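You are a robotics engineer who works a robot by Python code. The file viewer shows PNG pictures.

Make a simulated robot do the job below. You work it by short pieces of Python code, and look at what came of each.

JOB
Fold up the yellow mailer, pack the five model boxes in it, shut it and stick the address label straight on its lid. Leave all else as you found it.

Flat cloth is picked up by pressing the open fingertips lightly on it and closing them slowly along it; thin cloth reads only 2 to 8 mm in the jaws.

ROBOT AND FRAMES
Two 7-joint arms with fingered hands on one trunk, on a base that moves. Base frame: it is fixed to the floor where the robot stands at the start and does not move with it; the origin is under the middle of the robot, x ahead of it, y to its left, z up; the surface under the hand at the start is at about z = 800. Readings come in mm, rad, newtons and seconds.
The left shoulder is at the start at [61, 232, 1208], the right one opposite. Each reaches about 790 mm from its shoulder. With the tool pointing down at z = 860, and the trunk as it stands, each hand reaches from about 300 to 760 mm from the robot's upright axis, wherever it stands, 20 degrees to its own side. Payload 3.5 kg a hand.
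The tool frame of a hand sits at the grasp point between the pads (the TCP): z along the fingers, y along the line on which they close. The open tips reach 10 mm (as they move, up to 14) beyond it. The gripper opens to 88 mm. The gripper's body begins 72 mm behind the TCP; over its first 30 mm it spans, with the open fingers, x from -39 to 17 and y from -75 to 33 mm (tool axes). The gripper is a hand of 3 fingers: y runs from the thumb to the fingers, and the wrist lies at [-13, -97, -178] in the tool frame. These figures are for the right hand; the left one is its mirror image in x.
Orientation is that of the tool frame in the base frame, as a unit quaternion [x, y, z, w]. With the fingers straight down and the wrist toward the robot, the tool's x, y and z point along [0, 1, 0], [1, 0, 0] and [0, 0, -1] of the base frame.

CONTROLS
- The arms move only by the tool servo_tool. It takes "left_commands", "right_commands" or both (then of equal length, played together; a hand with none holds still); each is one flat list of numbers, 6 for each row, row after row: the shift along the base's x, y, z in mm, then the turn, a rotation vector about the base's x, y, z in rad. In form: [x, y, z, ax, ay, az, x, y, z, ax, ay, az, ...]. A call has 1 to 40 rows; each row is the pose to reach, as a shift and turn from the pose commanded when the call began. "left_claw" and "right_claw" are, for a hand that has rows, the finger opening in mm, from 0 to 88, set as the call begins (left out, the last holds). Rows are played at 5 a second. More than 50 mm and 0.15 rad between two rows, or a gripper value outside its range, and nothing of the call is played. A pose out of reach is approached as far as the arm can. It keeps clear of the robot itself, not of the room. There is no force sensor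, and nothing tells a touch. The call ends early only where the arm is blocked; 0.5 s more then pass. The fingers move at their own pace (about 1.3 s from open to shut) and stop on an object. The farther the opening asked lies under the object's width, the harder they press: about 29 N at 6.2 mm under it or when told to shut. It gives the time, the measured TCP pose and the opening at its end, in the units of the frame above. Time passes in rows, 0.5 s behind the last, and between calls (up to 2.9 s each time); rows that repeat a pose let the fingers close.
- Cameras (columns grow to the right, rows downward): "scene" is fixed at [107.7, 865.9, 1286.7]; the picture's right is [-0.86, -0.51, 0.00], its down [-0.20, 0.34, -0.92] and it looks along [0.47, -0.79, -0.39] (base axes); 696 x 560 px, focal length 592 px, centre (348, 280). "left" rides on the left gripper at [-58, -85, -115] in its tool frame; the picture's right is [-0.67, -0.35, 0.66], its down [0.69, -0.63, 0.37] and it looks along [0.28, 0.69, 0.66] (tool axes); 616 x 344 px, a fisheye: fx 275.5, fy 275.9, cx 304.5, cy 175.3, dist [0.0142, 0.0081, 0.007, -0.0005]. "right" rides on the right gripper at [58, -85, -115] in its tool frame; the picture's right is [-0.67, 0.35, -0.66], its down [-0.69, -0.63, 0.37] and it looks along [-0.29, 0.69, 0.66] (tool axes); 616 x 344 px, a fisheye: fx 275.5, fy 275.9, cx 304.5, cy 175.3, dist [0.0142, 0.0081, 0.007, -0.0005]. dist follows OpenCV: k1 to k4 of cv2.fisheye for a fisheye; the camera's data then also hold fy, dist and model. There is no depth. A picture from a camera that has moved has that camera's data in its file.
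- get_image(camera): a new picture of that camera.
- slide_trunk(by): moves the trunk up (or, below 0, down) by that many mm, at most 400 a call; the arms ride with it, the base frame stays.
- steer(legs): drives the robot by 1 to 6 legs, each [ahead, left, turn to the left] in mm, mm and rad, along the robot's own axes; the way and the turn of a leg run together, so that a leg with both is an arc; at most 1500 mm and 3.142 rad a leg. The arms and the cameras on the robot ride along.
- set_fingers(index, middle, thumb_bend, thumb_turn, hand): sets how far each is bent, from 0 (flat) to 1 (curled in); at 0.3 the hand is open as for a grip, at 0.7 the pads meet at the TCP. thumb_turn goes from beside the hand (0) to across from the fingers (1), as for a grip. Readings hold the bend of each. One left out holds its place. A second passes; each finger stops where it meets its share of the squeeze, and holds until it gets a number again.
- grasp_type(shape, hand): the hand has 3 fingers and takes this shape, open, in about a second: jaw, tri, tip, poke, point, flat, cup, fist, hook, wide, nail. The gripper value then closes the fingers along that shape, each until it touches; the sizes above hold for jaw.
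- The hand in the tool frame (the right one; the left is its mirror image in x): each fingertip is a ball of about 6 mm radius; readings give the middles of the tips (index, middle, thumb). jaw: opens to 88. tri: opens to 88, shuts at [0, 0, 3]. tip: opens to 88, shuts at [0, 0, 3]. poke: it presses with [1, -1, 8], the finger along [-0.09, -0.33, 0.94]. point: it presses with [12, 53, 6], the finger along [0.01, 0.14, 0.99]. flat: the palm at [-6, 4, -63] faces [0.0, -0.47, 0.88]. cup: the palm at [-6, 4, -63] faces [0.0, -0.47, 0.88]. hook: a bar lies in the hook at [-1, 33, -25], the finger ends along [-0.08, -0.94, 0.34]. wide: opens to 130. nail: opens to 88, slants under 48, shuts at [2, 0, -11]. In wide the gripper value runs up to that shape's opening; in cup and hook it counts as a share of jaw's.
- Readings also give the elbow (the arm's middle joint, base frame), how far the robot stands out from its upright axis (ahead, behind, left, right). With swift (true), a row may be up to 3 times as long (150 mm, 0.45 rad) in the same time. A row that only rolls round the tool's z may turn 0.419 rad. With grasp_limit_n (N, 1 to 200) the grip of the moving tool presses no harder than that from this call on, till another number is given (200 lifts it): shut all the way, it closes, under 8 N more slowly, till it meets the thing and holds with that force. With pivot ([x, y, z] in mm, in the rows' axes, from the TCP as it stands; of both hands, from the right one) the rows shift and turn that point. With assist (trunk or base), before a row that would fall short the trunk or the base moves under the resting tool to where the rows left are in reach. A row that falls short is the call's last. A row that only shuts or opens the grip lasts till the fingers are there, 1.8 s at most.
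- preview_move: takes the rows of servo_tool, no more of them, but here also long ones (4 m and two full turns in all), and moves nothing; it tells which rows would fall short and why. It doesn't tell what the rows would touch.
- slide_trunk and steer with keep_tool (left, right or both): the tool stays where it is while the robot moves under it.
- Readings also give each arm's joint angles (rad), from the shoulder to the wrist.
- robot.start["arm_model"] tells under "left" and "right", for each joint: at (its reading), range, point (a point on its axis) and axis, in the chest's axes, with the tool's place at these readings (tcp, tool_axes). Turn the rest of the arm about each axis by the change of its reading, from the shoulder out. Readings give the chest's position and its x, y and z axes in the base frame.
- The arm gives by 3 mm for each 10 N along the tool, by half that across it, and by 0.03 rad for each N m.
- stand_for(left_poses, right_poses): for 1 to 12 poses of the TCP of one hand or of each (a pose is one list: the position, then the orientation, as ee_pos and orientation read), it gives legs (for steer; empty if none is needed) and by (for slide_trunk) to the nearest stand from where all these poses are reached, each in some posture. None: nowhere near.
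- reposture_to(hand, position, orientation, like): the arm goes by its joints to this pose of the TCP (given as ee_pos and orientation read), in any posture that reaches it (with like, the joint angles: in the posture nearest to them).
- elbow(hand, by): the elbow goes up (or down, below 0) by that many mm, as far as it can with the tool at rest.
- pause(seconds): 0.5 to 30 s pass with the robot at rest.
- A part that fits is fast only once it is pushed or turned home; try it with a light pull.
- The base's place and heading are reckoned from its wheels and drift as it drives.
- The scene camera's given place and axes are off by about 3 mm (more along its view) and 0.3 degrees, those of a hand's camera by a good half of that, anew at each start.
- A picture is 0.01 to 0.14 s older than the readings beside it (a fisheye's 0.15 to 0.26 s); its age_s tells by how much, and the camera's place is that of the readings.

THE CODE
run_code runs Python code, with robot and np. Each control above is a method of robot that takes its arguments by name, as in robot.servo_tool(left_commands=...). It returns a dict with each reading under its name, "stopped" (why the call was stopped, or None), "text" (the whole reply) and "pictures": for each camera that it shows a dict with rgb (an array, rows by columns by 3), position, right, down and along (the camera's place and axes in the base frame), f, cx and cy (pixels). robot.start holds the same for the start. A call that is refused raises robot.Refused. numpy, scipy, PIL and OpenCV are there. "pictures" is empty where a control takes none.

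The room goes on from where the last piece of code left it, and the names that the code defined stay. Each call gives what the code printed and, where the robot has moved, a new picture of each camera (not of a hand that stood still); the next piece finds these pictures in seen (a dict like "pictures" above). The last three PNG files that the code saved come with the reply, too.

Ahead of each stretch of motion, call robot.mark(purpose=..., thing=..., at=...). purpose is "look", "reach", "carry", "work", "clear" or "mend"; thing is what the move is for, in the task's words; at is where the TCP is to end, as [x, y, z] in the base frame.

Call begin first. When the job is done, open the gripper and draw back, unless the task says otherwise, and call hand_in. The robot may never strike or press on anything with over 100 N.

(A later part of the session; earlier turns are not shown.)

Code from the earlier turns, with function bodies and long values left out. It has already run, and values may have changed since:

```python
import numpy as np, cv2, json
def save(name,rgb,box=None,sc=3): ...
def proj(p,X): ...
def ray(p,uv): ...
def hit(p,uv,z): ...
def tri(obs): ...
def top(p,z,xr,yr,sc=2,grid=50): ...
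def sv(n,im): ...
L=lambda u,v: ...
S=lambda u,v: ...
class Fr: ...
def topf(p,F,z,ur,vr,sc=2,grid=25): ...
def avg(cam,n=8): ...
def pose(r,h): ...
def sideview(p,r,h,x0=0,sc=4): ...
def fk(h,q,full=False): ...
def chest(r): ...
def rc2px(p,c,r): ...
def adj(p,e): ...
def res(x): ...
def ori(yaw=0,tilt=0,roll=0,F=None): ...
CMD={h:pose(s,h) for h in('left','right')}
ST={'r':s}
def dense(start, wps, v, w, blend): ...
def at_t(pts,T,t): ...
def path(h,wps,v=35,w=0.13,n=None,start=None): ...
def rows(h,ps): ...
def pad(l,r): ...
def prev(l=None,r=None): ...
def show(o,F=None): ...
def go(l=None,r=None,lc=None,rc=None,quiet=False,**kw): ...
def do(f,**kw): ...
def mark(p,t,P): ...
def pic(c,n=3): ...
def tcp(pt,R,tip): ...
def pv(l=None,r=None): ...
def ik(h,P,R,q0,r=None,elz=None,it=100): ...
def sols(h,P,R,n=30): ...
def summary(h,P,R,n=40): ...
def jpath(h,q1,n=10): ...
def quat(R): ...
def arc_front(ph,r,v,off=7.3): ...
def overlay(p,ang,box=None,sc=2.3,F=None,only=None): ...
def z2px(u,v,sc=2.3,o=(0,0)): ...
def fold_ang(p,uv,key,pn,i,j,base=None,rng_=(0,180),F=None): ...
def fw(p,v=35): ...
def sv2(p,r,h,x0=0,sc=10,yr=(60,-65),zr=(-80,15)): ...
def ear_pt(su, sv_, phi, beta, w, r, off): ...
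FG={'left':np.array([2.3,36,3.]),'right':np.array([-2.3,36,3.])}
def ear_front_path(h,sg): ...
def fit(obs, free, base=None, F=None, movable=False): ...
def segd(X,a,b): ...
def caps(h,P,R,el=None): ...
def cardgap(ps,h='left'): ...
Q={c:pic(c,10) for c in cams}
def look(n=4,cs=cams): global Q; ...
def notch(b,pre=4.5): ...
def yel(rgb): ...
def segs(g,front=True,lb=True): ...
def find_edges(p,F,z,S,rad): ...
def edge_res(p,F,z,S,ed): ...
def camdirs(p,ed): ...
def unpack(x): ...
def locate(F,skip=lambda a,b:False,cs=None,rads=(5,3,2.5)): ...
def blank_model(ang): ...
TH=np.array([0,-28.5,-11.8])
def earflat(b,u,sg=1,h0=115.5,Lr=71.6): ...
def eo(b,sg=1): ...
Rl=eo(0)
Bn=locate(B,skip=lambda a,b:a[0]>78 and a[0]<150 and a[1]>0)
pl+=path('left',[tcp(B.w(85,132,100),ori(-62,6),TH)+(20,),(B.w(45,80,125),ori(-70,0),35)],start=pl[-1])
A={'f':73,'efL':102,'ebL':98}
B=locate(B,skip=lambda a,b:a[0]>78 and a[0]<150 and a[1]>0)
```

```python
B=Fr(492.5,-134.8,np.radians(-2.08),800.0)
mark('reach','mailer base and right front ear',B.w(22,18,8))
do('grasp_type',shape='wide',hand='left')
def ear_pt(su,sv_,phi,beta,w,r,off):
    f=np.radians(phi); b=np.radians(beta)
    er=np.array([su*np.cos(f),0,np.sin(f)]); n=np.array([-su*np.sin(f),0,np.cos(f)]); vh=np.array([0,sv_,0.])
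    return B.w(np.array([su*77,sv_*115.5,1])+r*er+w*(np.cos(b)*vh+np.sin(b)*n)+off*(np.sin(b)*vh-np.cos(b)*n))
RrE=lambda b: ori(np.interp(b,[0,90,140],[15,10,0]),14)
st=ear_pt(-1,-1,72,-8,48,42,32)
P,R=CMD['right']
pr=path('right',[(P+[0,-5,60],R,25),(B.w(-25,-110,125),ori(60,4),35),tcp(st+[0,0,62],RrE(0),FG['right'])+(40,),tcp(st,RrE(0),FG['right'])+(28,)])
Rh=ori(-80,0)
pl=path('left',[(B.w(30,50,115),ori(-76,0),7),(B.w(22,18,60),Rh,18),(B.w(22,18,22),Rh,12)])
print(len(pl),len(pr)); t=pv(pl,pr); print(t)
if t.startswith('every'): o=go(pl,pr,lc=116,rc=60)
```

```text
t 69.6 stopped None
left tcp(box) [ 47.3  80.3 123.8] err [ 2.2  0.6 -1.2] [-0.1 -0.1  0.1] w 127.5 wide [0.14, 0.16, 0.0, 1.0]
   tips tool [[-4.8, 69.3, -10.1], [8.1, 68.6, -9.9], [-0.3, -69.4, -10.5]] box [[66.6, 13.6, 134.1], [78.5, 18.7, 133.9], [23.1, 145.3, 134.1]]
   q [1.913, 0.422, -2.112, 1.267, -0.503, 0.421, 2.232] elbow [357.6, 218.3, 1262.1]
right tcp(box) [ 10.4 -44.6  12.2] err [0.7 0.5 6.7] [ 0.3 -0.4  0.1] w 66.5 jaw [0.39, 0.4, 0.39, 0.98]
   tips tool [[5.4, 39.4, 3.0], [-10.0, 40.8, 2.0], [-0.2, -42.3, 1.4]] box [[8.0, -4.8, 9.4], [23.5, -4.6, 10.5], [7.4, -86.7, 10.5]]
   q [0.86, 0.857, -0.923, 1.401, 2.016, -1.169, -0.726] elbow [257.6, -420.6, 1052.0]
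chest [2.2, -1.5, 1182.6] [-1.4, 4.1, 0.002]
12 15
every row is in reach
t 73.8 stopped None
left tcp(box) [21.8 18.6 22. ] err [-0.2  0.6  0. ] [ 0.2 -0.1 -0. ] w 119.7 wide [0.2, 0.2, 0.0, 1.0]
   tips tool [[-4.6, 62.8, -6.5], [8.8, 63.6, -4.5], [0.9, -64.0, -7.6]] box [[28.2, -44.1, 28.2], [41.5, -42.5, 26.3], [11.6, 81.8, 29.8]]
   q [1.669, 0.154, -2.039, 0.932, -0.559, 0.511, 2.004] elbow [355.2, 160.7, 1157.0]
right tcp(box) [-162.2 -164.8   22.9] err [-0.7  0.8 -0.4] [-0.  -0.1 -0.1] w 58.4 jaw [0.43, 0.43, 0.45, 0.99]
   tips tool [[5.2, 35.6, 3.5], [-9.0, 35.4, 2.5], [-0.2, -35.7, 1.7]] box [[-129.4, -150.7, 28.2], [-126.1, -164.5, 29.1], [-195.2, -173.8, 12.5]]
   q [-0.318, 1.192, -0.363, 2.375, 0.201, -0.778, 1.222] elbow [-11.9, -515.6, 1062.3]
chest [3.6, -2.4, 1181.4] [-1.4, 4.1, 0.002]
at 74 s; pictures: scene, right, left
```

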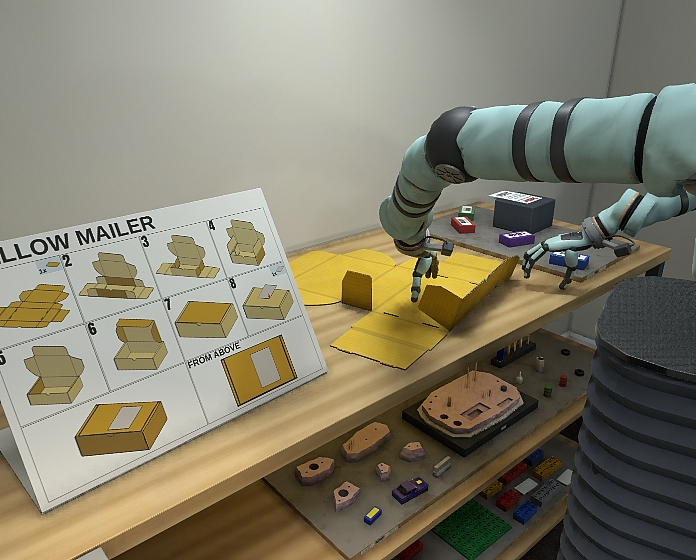

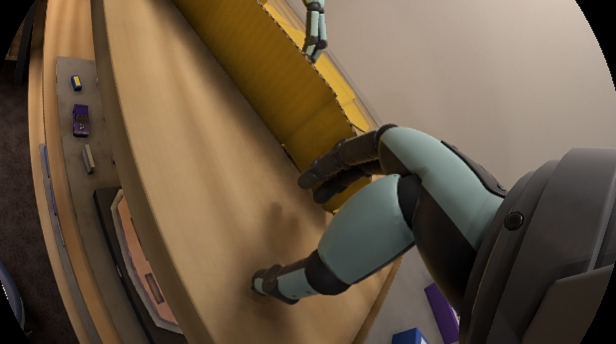

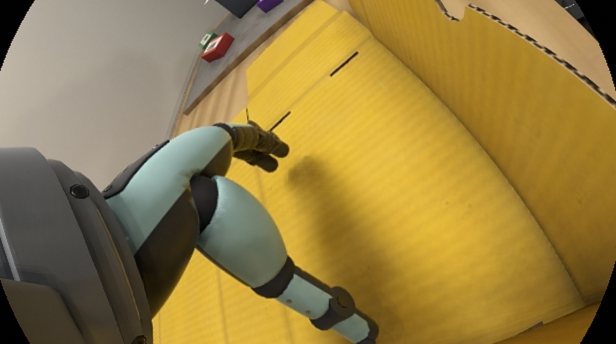

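```python
Rh=ori(-80,1)
pl=path('left',[(B.w(22,18,4),Rh,10),(B.w(22,18,-5),Rh,5)])
arc=[tcp(ear_pt(-1,-1,np.interp(b,[0,50,100,140],[74,84,82,76]),b,48,41,np.interp(b,[0,60,100,142],[14,15,14,10])),RrE(b),FG['right']) for b in np.linspace(0,142,12)]
pr=path('right',[arc[0]],n=4)+arc[1:]
t=pv(pl,pr); print(t)
mark('work','right front ear of the mailer',pr[-1][0])
if t.startswith('every'):
    o=go(pl,pr); look(); A={'f':73,'efL':102,'ebL':90,'efR':138}; Bn=locate(B,skip=lambda a,b:a[0]>78 and a[0]<150 and a[1]>0)
    sv('a.png',overlay(Q['left'],A)); sv('b.png',overlay(Q['right'],A))
```

```text
every row is in reach
t 77.9 stopped None
left tcp(box) [23.8 15.4  1.1] err [ 1.8 -2.6  6.1] [ 0.1 -0.3  0.2] w 116.3 wide [0.21, 0.22, 0.0, 1.0]
   tips tool [[-4.7, 63.0, -6.1], [9.1, 62.8, -5.8], [0.1, -62.9, -5.7]] box [[30.3, -47.4, 8.2], [43.8, -44.7, 8.0], [12.6, 77.4, 5.8]]
   q [1.581, 0.112, -2.009, 0.824, -0.564, 0.531, 1.93] elbow [350.3, 158.8, 1134.2]
right tcp(box) [-87.2 -80.2  44. ] err [-1.   1.3 -0. ] [ 0.  -0.2  0. ] w 58.7 jaw [0.43, 0.42, 0.44, 0.99]
   tips tool [[4.7, 35.9, 3.3], [-9.0, 35.4, 2.5], [-1.0, -37.0, 1.2]] box [[-51.6, -75.5, 49.6], [-52.3, -89.2, 50.3], [-122.8, -81.2, 33.7]]
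   q [0.134, 0.77, -0.581, 2.314, 0.36, -1.515, 1.442] elbow [80.7, -434.8, 953.1]
chest [1.5, -2.0, 1183.2] [-1.4, 4.1, 0.002]
locate [ 492.1 -134.6] -2.13 moved [-0.4  0.2] -0.05 {'left': 3, 'right': 11, 'scene': 22} med 0.2
at 78 s; pictures: scene, right, left, a.png, b.png
```

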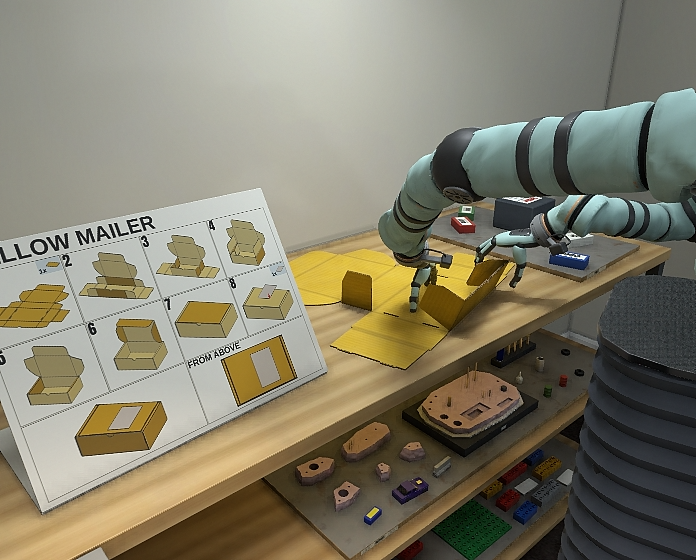

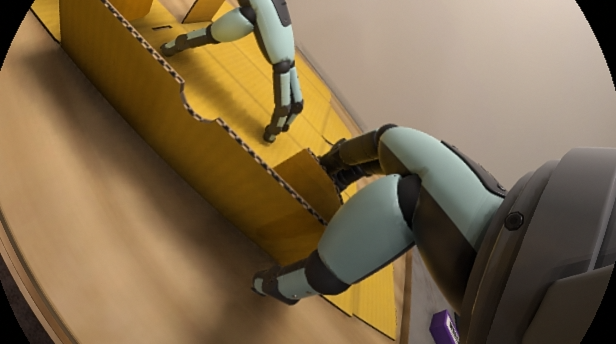

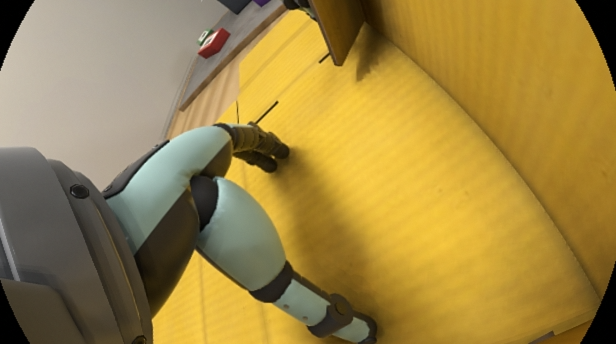

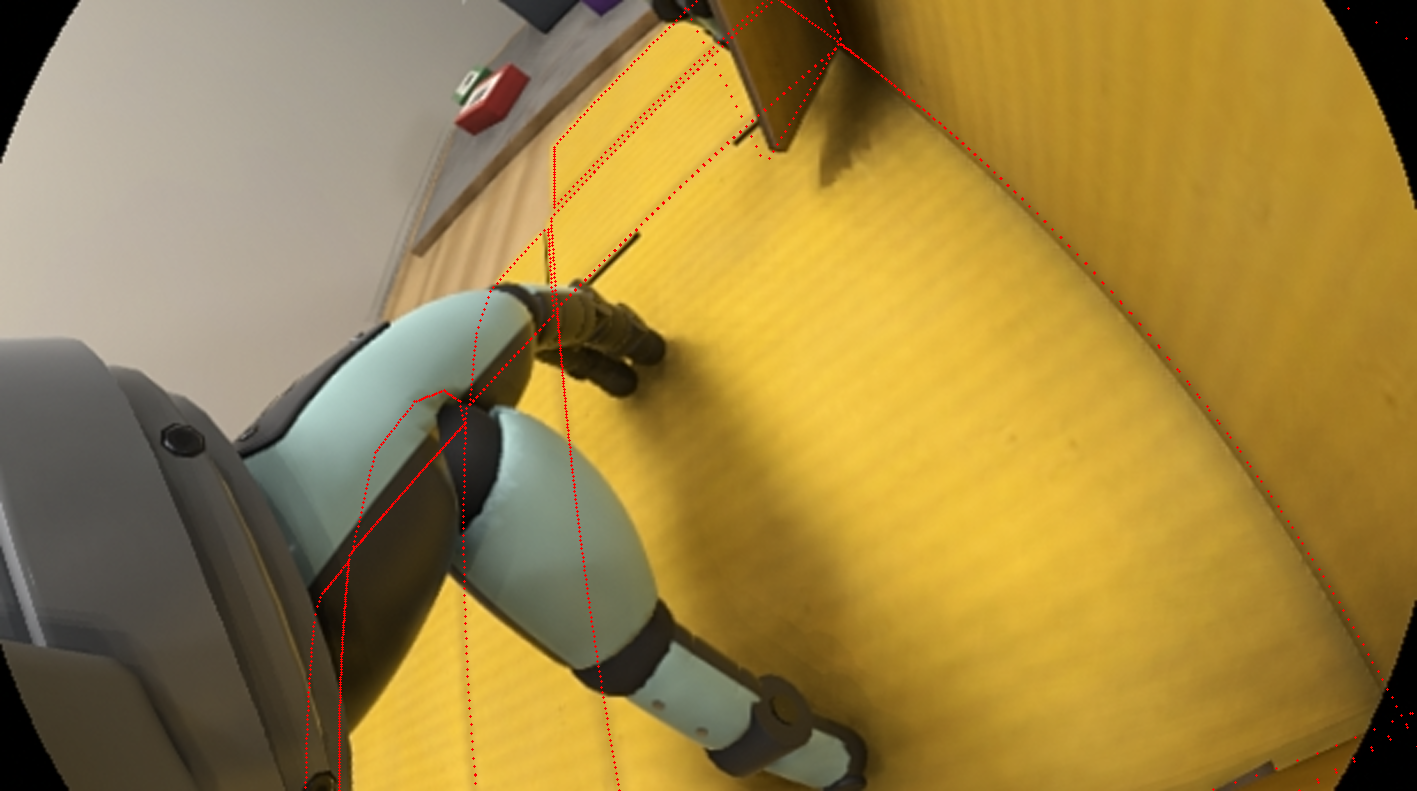

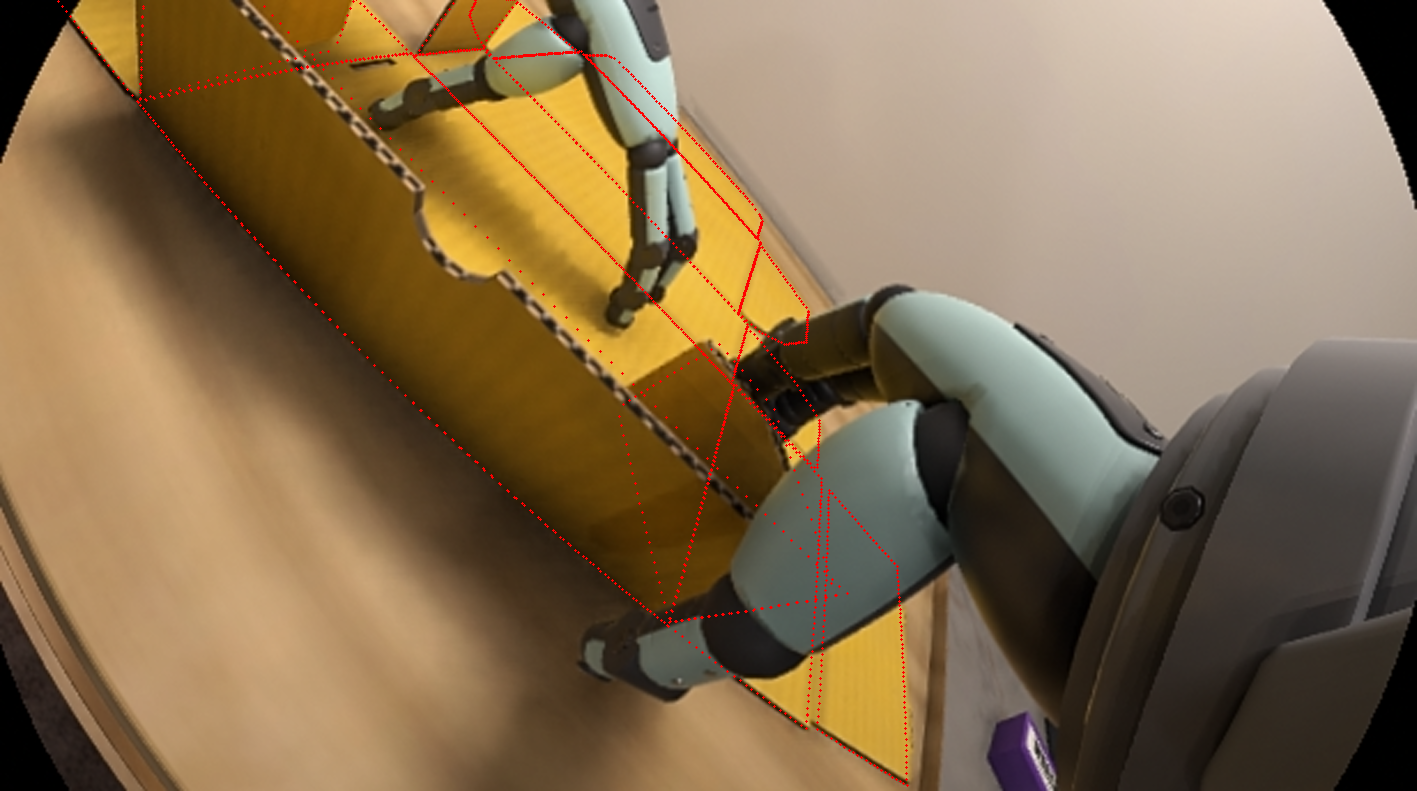

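```python
pr=path('right',[(B.w(-83,-68,44),ori(0,14))],n=4); pr+=[pr[-1]]*10
o=go(None,pr,rc=6,grasp_limit_n=16); look(); A={'f':78,'efL':102,'ebL':90,'efR':170}
sv('a.png',overlay(Q['left'],A)); sv('b.png',overlay(Q['right'],A))
```

```text
t 81.2 stopped None
left tcp(box) [23.7 15.4  1.1] err [ 1.7 -2.6  6.1] [ 0.1 -0.3  0.2] w 116.3 wide [0.21, 0.22, 0.0, 1.0]
   tips tool [[-4.7, 63.0, -6.1], [9.1, 62.8, -5.8], [0.1, -62.9, -5.7]] box [[30.2, -47.4, 8.2], [43.7, -44.7, 8.0], [12.5, 77.4, 5.8]]
   q [1.58, 0.112, -2.009, 0.822, -0.564, 0.532, 1.929] elbow [350.3, 158.8, 1134.2]
right tcp(box) [-84.  -66.9  45.6] err [-1.   1.1  1.6] [ 0.1 -0.3  0.2] w 12.7 jaw [0.63, 0.65, 0.66, 1.0]
   tips tool [[4.8, 16.6, 2.6], [-9.6, 9.0, 3.9], [0.2, -6.1, 0.6]] box [[-67.3, -62.0, 47.2], [-74.3, -76.5, 44.0], [-89.8, -66.7, 43.5]]
   q [0.161, 0.721, -0.6, 2.3, 0.354, -1.553, 1.438] elbow [89.2, -424.6, 943.0]
chest [1.3, -2.0, 1183.2] [-1.4, 4.1, 0.002]
at 81 s; pictures: scene, right, a.png, b.png
```

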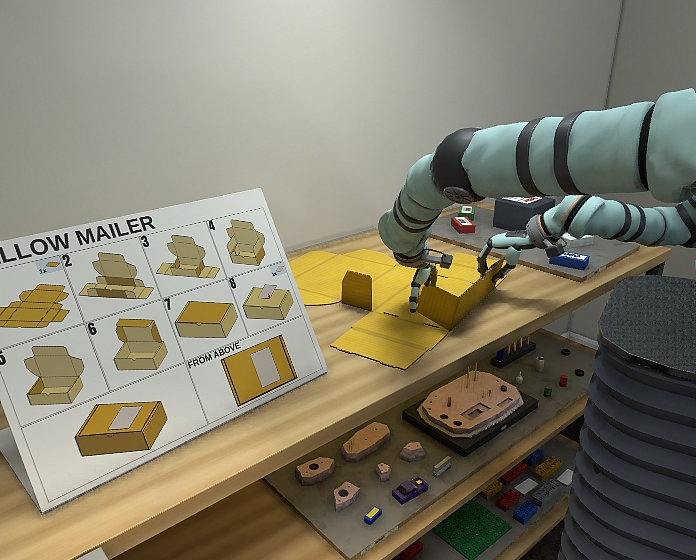

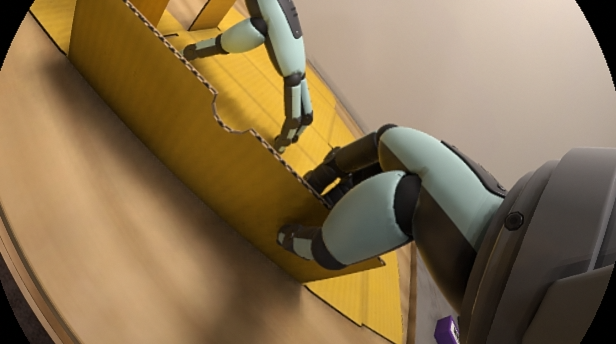

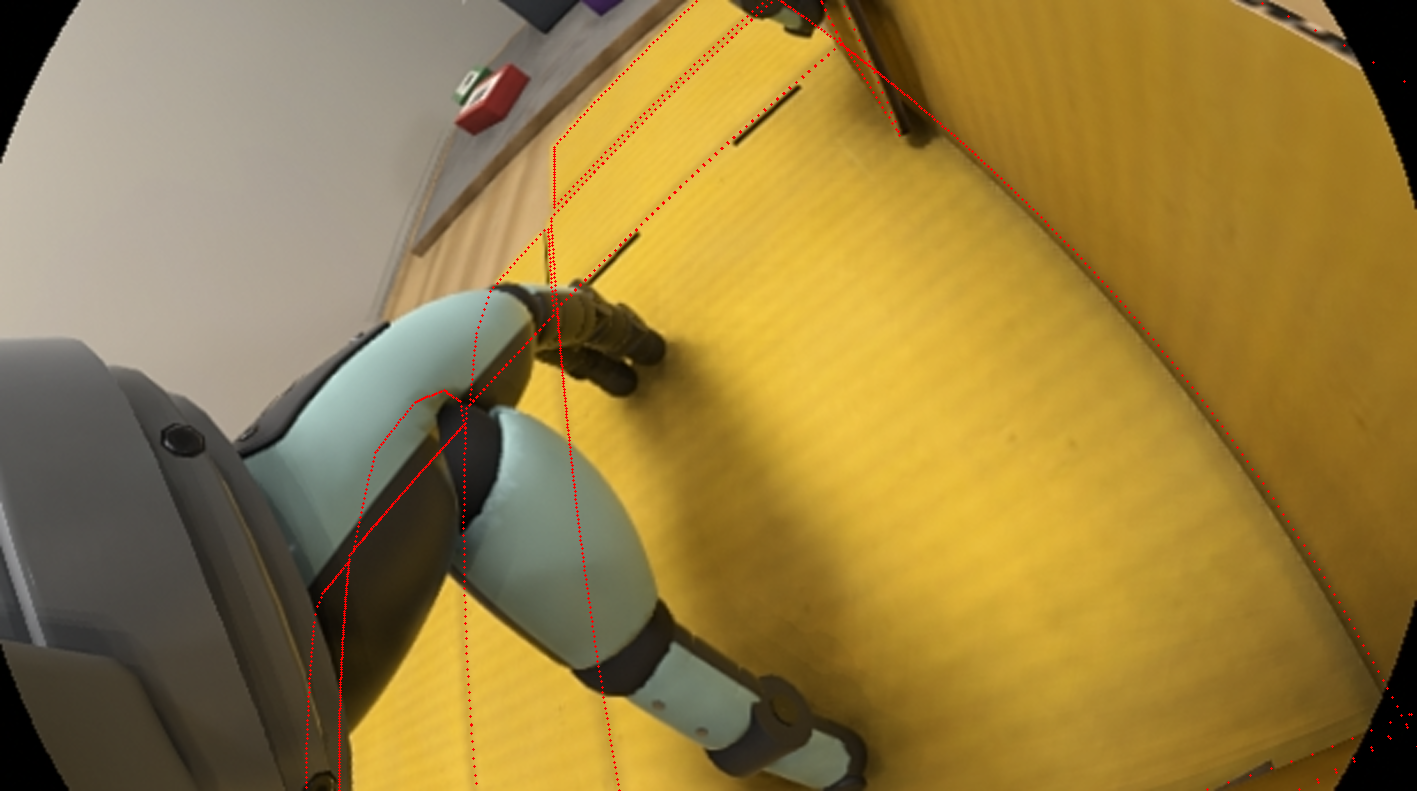

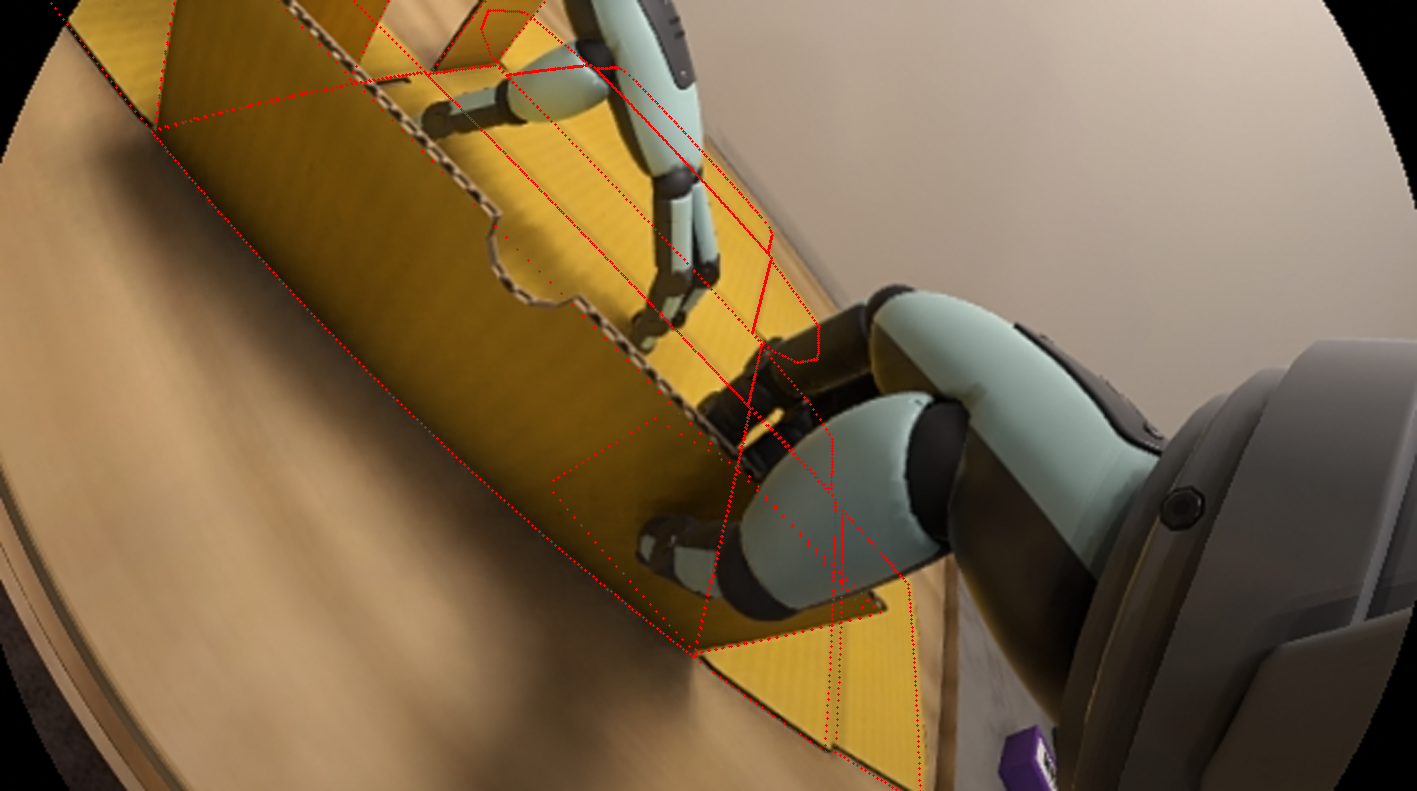

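```python
pr=[tcp(ear_pt(-1,-1,76,b,50,r,off),R_,FG['right']) for b,r,off,R_ in[(150,42,12,ori(0,14)),(142,43,12,ori(0,14)),(125,45,14,ori(3,14)),(105,49,15,ori(8,14)),(85,55,15,ori(12,12)),(65,67,15,ori(18,10)),(55,93,15,ori(24,8))]]
pr+=path('right',[(B.w(10,-185,100),ori(55,6))],start=pr[-1])
mark('clear','right front ear of the mailer',pr[-1][0]); t=pv(None,pr); print(t)
if t.startswith('every'):
    o=go(None,pr,rc=60,grasp_limit_n=200); look(); A={'f':73,'efL':102,'ebL':90,'efR':95}; Bn=locate(B,skip=lambda a,b:a[0]>78 and a[0]<150 and a[1]>0)
    sv('a.png',overlay(Q['left'],A)); sv('b.png',overlay(Q['right'],A))
```

```text
every row is in reach
t 84.4 stopped None
left tcp(box) [23.8 15.4  0.8] err [ 1.8 -2.6  5.8] [ 0.1 -0.3  0.2] w 116.3 wide [0.21, 0.21, 0.0, 1.0]
   tips tool [[-4.7, 63.0, -6.1], [9.1, 62.8, -5.8], [0.2, -62.8, -7.3]] box [[30.3, -47.4, 7.9], [43.8, -44.7, 7.7], [12.8, 77.3, 7.1]]
   q [1.581, 0.113, -2.009, 0.827, -0.564, 0.529, 1.929] elbow [351.2, 160.4, 1135.4]
right tcp(box) [   7.4 -184.6  101.2] err [-2.6  0.4  1.2] [ 0.3 -0.  -0.1] w 57.8 jaw [0.43, 0.43, 0.44, 0.99]
   tips tool [[4.2, 35.6, 2.9], [-9.7, 36.2, 3.2], [-0.4, -37.1, 2.4]] box [[24.5, -152.9, 102.2], [36.2, -160.4, 101.9], [-13.3, -214.7, 94.8]]
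   q [0.663, 1.342, -0.754, 1.679, 2.096, -0.86, -0.503] elbow [169.1, -511.4, 1133.2]
chest [2.0, -2.0, 1184.8] [-1.4, 4.1, 0.002]
locate [ 493.7 -133.5] -1.78 moved [1.2 1.3] 0.3 {'left': 12, 'right': 32, 'scene': 16} med 0.26
at 84 s; pictures: scene, right, a.png, b.png
```

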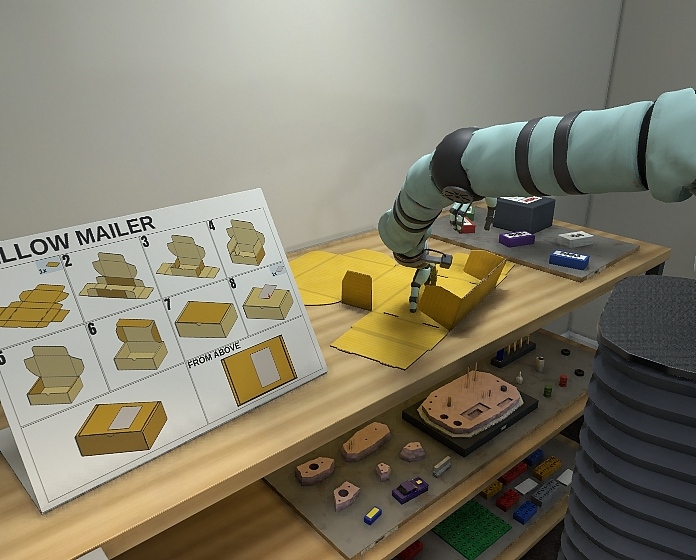

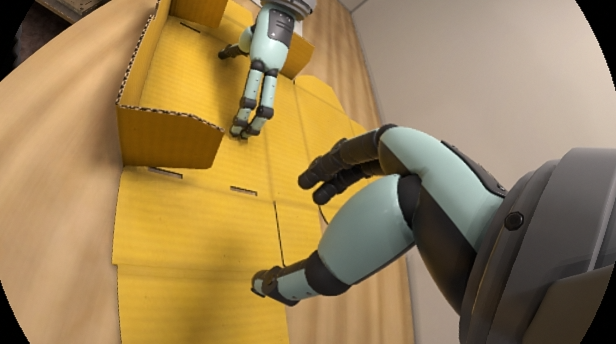

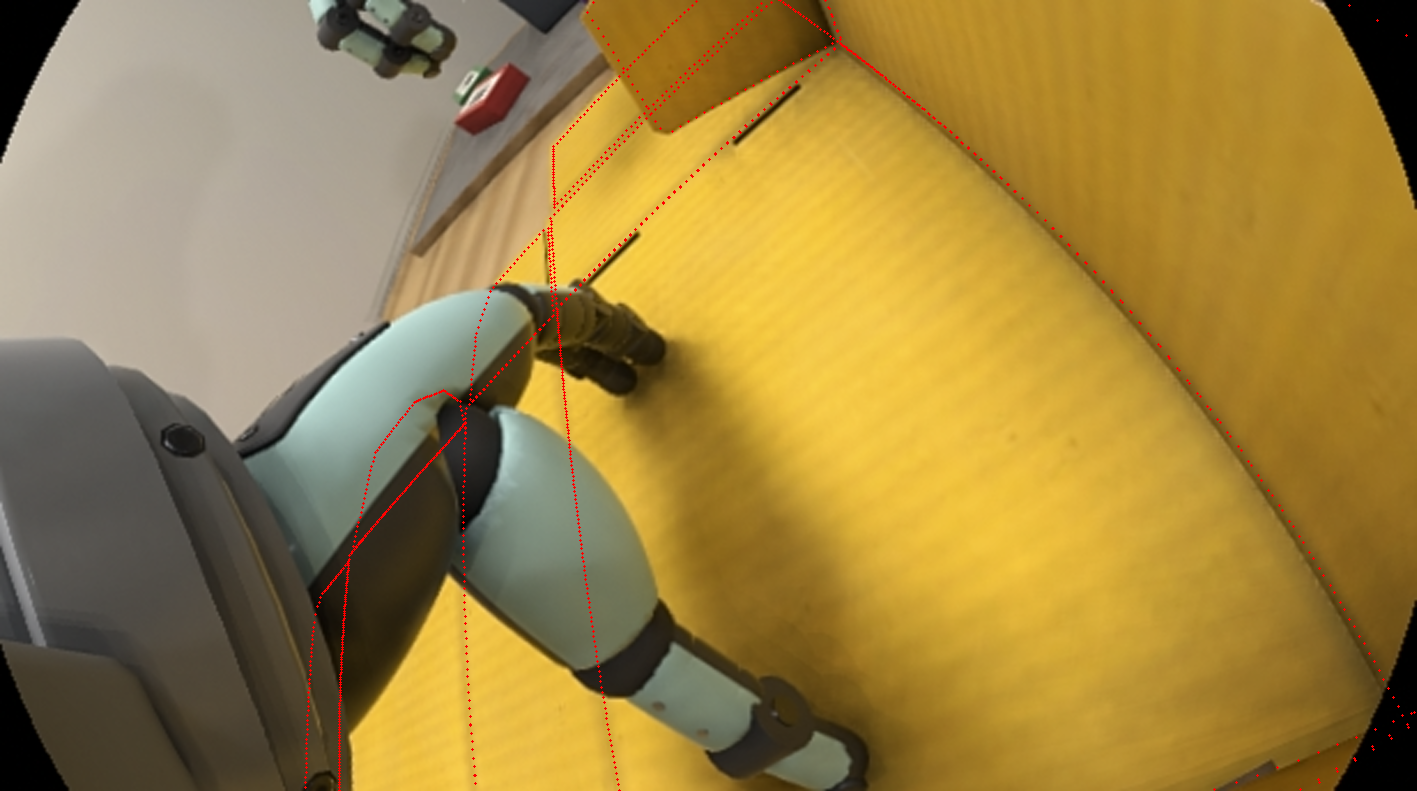

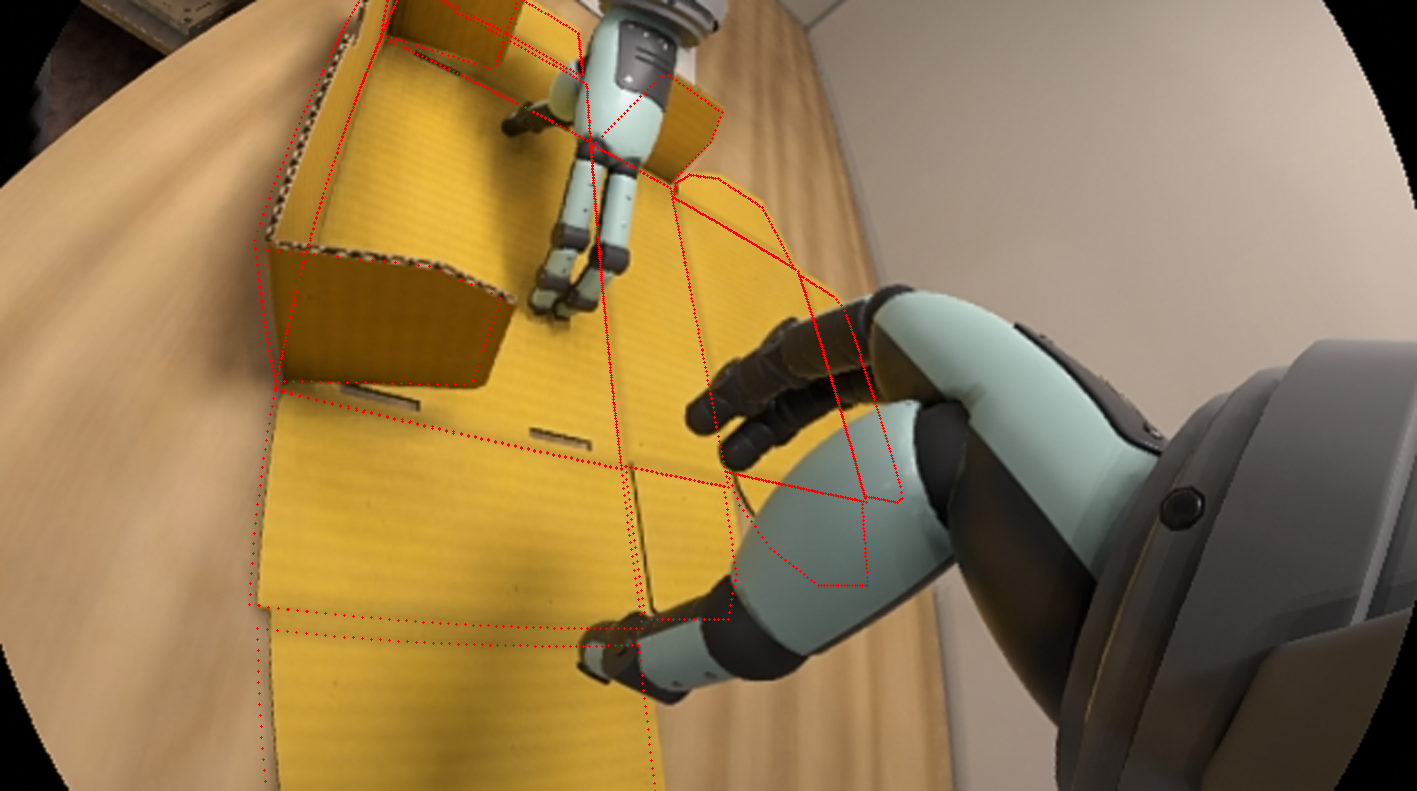

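```python
def eoR(b): return ori(np.interp(b,[60,168],[75,45]),np.interp(b,[90,168],[8,2]))
Rr=eoR(0)
mark('reach','right back ear of the mailer',tcp(B.w(102,-192,6),Rr,TH)[0])
do('grasp_type',shape='nail',hand='right')
pr=path('right',[tcp(B.w(85,-205,55),Rr,TH)+(30,),tcp(B.w(102,-200,22),Rr,TH)+(22,),tcp(B.w(102,-199,12),Rr,TH)+(6,)])
t=pv(None,pr+[tcp(B.w(102,-198,4),Rr,TH)]); print(t)
if t.startswith('every'):
    o=go(None,pr,rc=44); look(); Bn=locate(B,skip=lambda a,b:a[0]>78 and a[0]<150 and a[1]>0)
    sv('a.png',topf(Q['right'],B,1.7,(0,150),(-230,-90),7,grid=10)); sv('b.png',overlay(Q['right'],A))
```

```text
t 85.3 stopped None
left tcp(box) [23.9 15.4  0.8] err [ 1.9 -2.6  5.8] [-0.  -0.3  0.2] w 116.3 wide [0.21, 0.21, 0.0, 1.0]
   tips tool [[-4.7, 63.0, -6.1], [9.1, 62.8, -5.8], [0.2, -62.8, -7.3]] box [[30.4, -47.3, 8.0], [43.9, -44.7, 7.8], [12.9, 77.3, 6.9]]
   q [1.581, 0.115, -2.009, 0.829, -0.564, 0.529, 1.93] elbow [351.2, 160.4, 1135.4]
right tcp(box) [   7.3 -184.4  100.9] err [-2.7  0.6  0.9] [ 0.2  0.  -0.1] w 78.4 nail [0.31, 0.91, 0.34, 0.98]
   tips tool [[0.2, 49.3, 2.1], [-7.9, -3.4, -37.9], [-0.2, -48.8, 1.5]] box [[35.4, -143.9, 104.1], [9.6, -195.0, 138.2], [-20.3, -224.0, 94.2]]
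   q [0.661, 1.342, -0.754, 1.682, 2.093, -0.859, -0.499] elbow [169.1, -511.4, 1133.2]
chest [2.2, -1.9, 1184.8] [-1.4, 4.1, 0.002]
every row is in reach
t 87.8 stopped None
left tcp(box) [23.9 15.5  0.8] err [ 1.9 -2.5  5.8] [ 0.1 -0.3  0.2] w 116.4 wide [0.21, 0.21, 0.0, 1.0]
   tips tool [[-4.7, 63.0, -6.1], [9.2, 64.2, -6.7], [0.2, -62.8, -7.3]] box [[30.4, -47.3, 7.9], [44.3, -46.0, 8.6], [12.8, 77.4, 7.1]]
   q [1.583, 0.115, -2.011, 0.831, -0.564, 0.525, 1.932] elbow [349.6, 156.4, 1133.5]
right tcp(box) [ 109.3 -169.1    6.4] err [-0.4  1.   2.1] [ 0.1 -0.1 -0.2] w 43.7 nail [0.57, 0.93, 0.38, 1.0]
   tips tool [[0.7, 28.8, -10.2], [-7.9, -2.9, -39.0], [1.3, -29.7, -10.8]] box [[115.7, -142.8, 20.6], [114.7, -179.3, 44.6], [99.9, -198.6, 12.9]]
   q [1.037, 0.66, -0.716, 0.405, 2.384, -1.494, -1.248] elbow [310.1, -361.8, 1065.9]
chest [2.7, -0.7, 1183.5] [-1.4, 4.1, 0.002]
locate [ 494.1 -133.8] -1.78 moved [1.6 1. ] 0.3 {'left': 5, 'right': 30, 'scene': 11} med 0.51
at 88 s; pictures: scene, right, a.png, b.png
```

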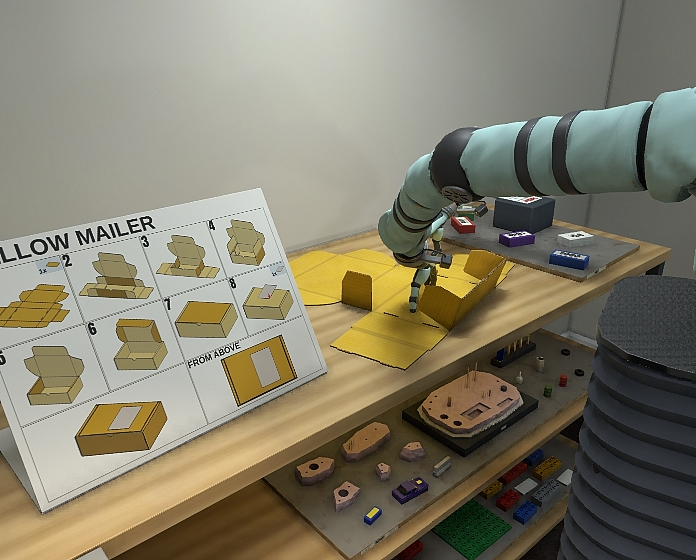

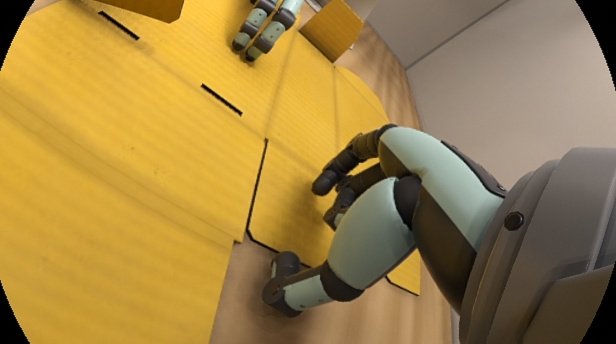

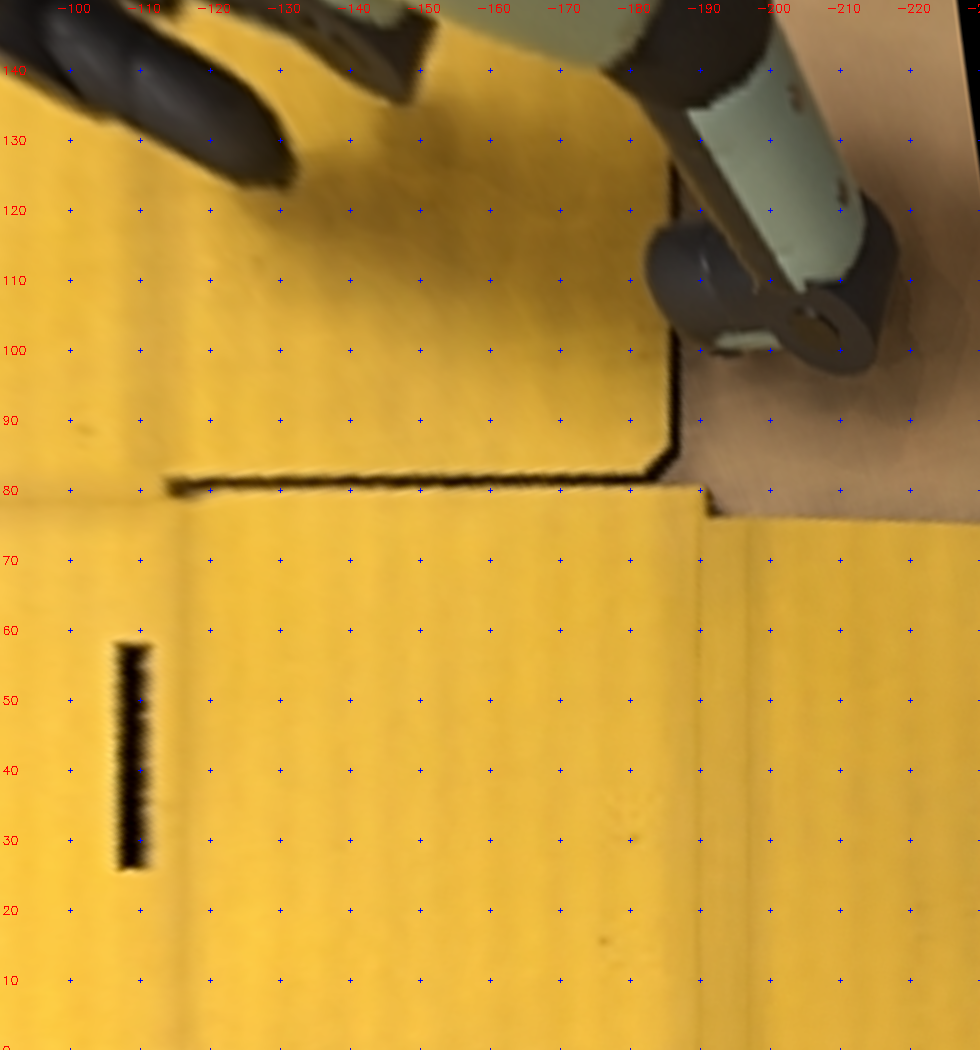

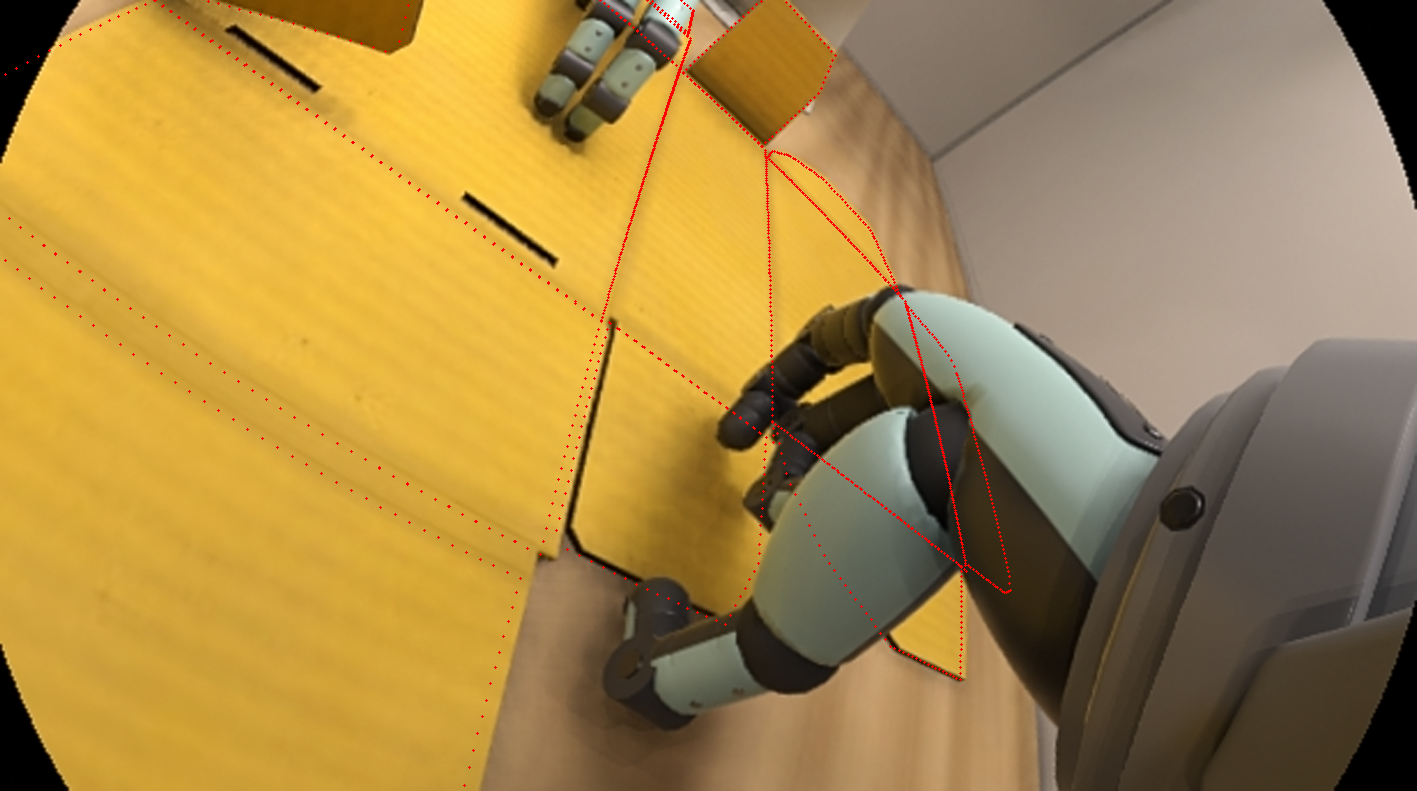

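```python
THR=np.array([1,-29.3,-11.3])
pr=[tcp(B.w(103,v,z),Rr,THR) for v,z in[(-198,7),(-197,2.8),(-194,2.8),(-191,2.8),(-188,2.8)]]+[tcp(earflat(b,103,-1,114.2)-[0,0,0.8],Rr,THR) for b in(1,4,9,16,25,35,45)]
print(pv(None,pr)); mark('work','right back ear of the mailer',pr[-1][0])
o=go(None,pr); look(); Bn=locate(B,skip=lambda a,b:a[0]>78 and a[0]<150)
A={'f':73,'efL':102,'ebL':90,'efR':95,'ebR':45}
sv('b.png',overlay(Q['right'],A,(150,100,400,330),5,F=Bn))
```

```text
every row is in reach
t 88.8 stopped None
left tcp(box) [24.  15.6  0.7] err [ 2.  -2.4  5.7] [ 0.1 -0.3  0.2] w 116.4 wide [0.21, 0.21, 0.0, 1.0]
   tips tool [[-4.7, 63.0, -6.1], [9.2, 64.2, -6.7], [0.2, -62.8, -7.3]] box [[30.5, -47.2, 7.8], [44.3, -45.9, 8.5], [12.9, 77.5, 7.0]]
   q [1.578, 0.112, -2.009, 0.824, -0.564, 0.529, 1.929] elbow [348.6, 160.7, 1133.5]
right tcp(box) [ 109.7 -165.8    1.3] err [ -2.2 -27.1 -43.8] [ 0.2 -0.2 -0.1] w 43.7 nail [0.57, 0.93, 0.38, 1.0]
   tips tool [[0.7, 28.8, -10.2], [-7.9, -2.9, -39.0], [1.3, -29.7, -10.8]] box [[116.0, -139.5, 15.5], [115.0, -176.0, 39.5], [100.4, -195.4, 7.7]]
   q [1.119, 0.574, -0.75, 0.168, 2.445, -1.541, -1.356] elbow [323.6, -329.4, 1076.5]
chest [3.4, -1.7, 1183.9] [-1.4, 4.1, 0.002]
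locate [ 493.8 -132.9] -1.93 moved [1.3 1.9] 0.15 {'left': 2, 'right': 22, 'scene': 13} med 0.24
at 89 s; pictures: scene, right, b.png
```

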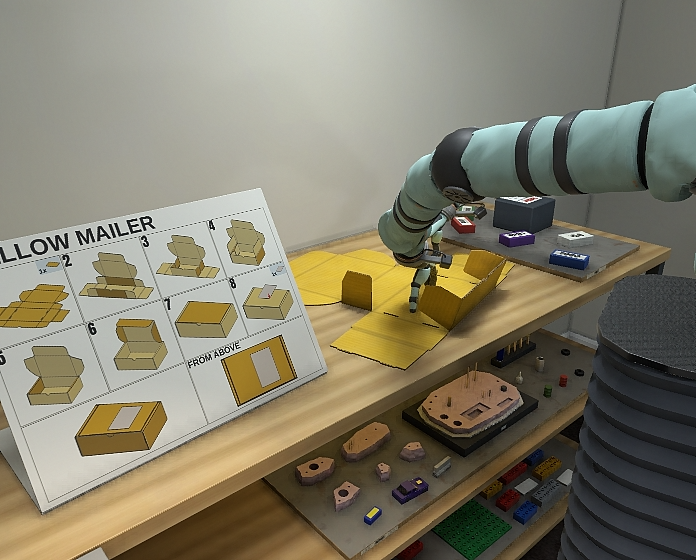

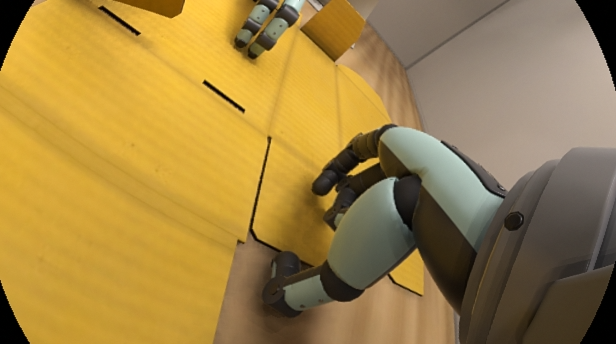

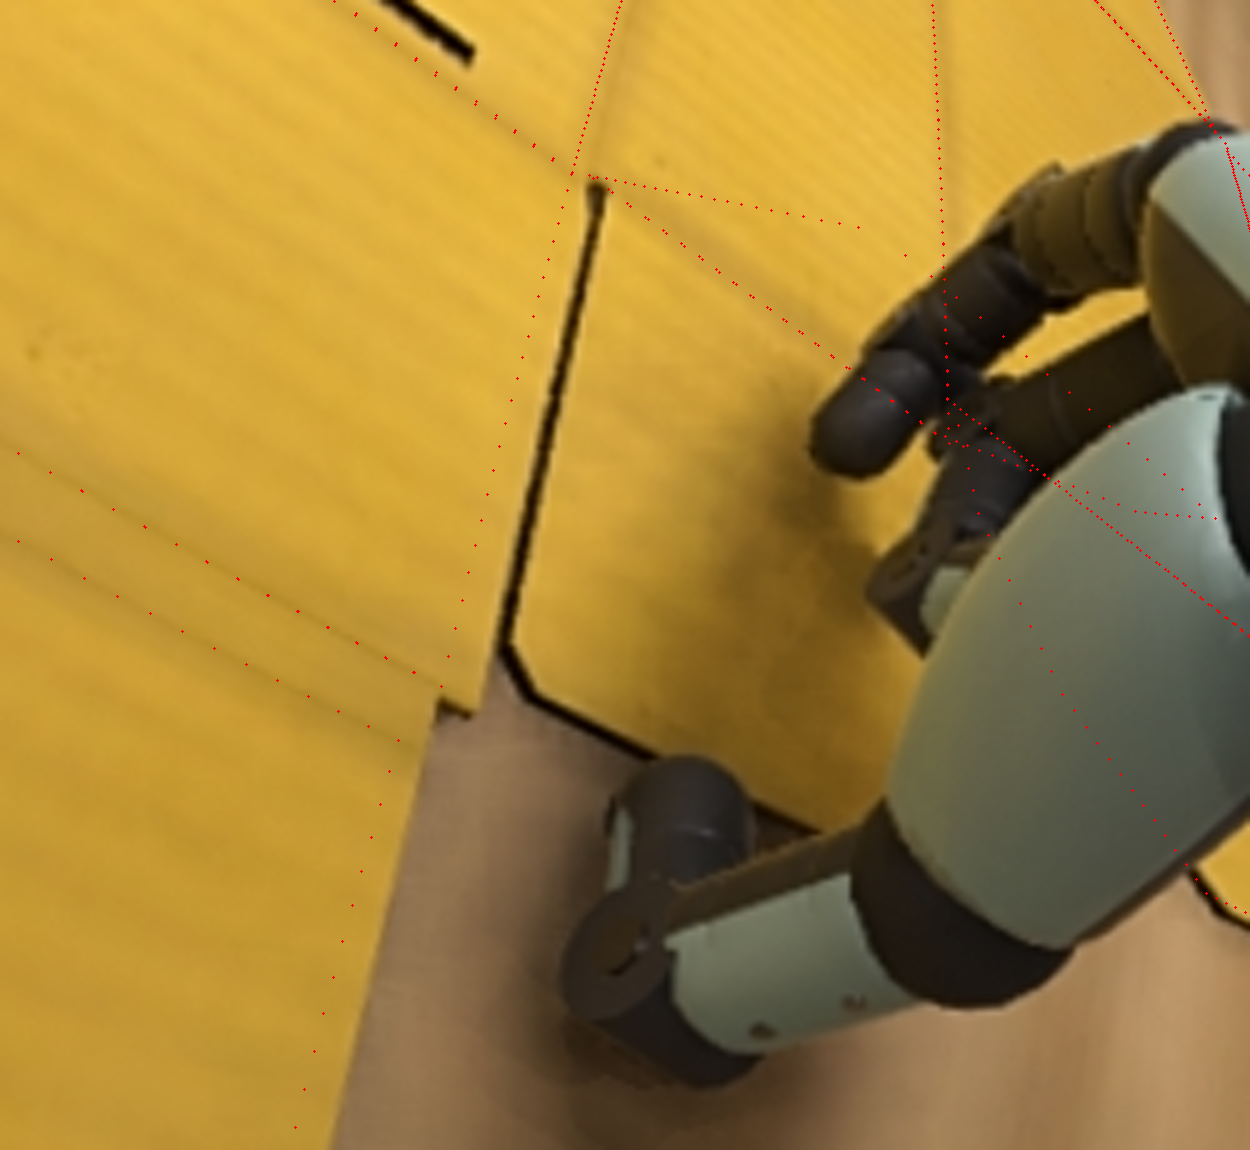

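```python
print(o['text'])
def cmdpose(h):
    r=robot.preview_move(**{h+'_commands':[0]*6}); k=[k for k in r if k.startswith(h+' fingertips')][0]
    P,R=pose(ST['r'],h); return np.mean(np.array(r[k])-(P+np.array(ST['r'][h+'_fingertips'])@R.T),0)
print(cmdpose('right'),cmdpose('left'), CMD['left'][0]-pose(o,'left')[0])
for k in(1,2): print(pr[k][0]-pose(o,'right')[0])
```

```text
clock: 88.8
left_ee_pos: [517.0, -120.1, 800.7]
left_orientation: [0.997, 0.071, 0.003, 0.008]
left_grip_width: 116.4
left_shape: wide
left_bend: [0.21, 0.21, 0.0, 1.0]
left_fingertips: [[-4.7, 63.0, -6.1], [9.2, 64.2, -6.7], [0.2, -62.8, -7.3]]
left_joint angles: [1.578, 0.112, -2.009, 0.824, -0.564, 0.529, 1.929]
left_elbow: [348.6, 160.7, 1133.5]
right_ee_pos: [596.1, -304.5, 801.3]
right_orientation: [0.149, 0.986, 0.071, 0.012]
right_grip_width: 43.7
right_shape: nail
right_bend: [0.57, 0.93, 0.38, 1.0]
right_fingertips: [[0.7, 28.8, -10.2], [-7.9, -2.9, -39.0], [1.3, -29.7, -10.8]]
right_joint angles: [1.119, 0.574, -0.75, 0.168, 2.445, -1.541, -1.356]
right_elbow: [323.6, -329.4, 1076.5]
right hand out of reach, approached as far as the arm can: row 2 (row 2: the arm is stretched; short by 5.0 mm and 0.0 rad)
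right joints allow a turn about the tool's z of: [0.0, 0.0]
trunk travel left (down, up): [-260.0, 195.0]
robot x, y, heading: [-1.4, 4.1, 0.002]
stands out: [626.0, 230.0, 308.0, 475.0]
chest position: [3.4, -1.7, 1183.9]
chest axes: [[0.9947, 0.0001, -0.1026], [0.0, 1.0, 0.001], [0.1026, -0.001, 0.9947]]
[-0.04507958 -0.32439153 -0.24882294] [-1.87718853  2.35444822 -6.09184268] [-1.86118752  2.48965298 -5.7       ]
[ 2.1216969  -1.96381369 -5.61225732]
[ 2.23058152  1.03420968 -5.61225732]
at 89 s; pictures: scene
```

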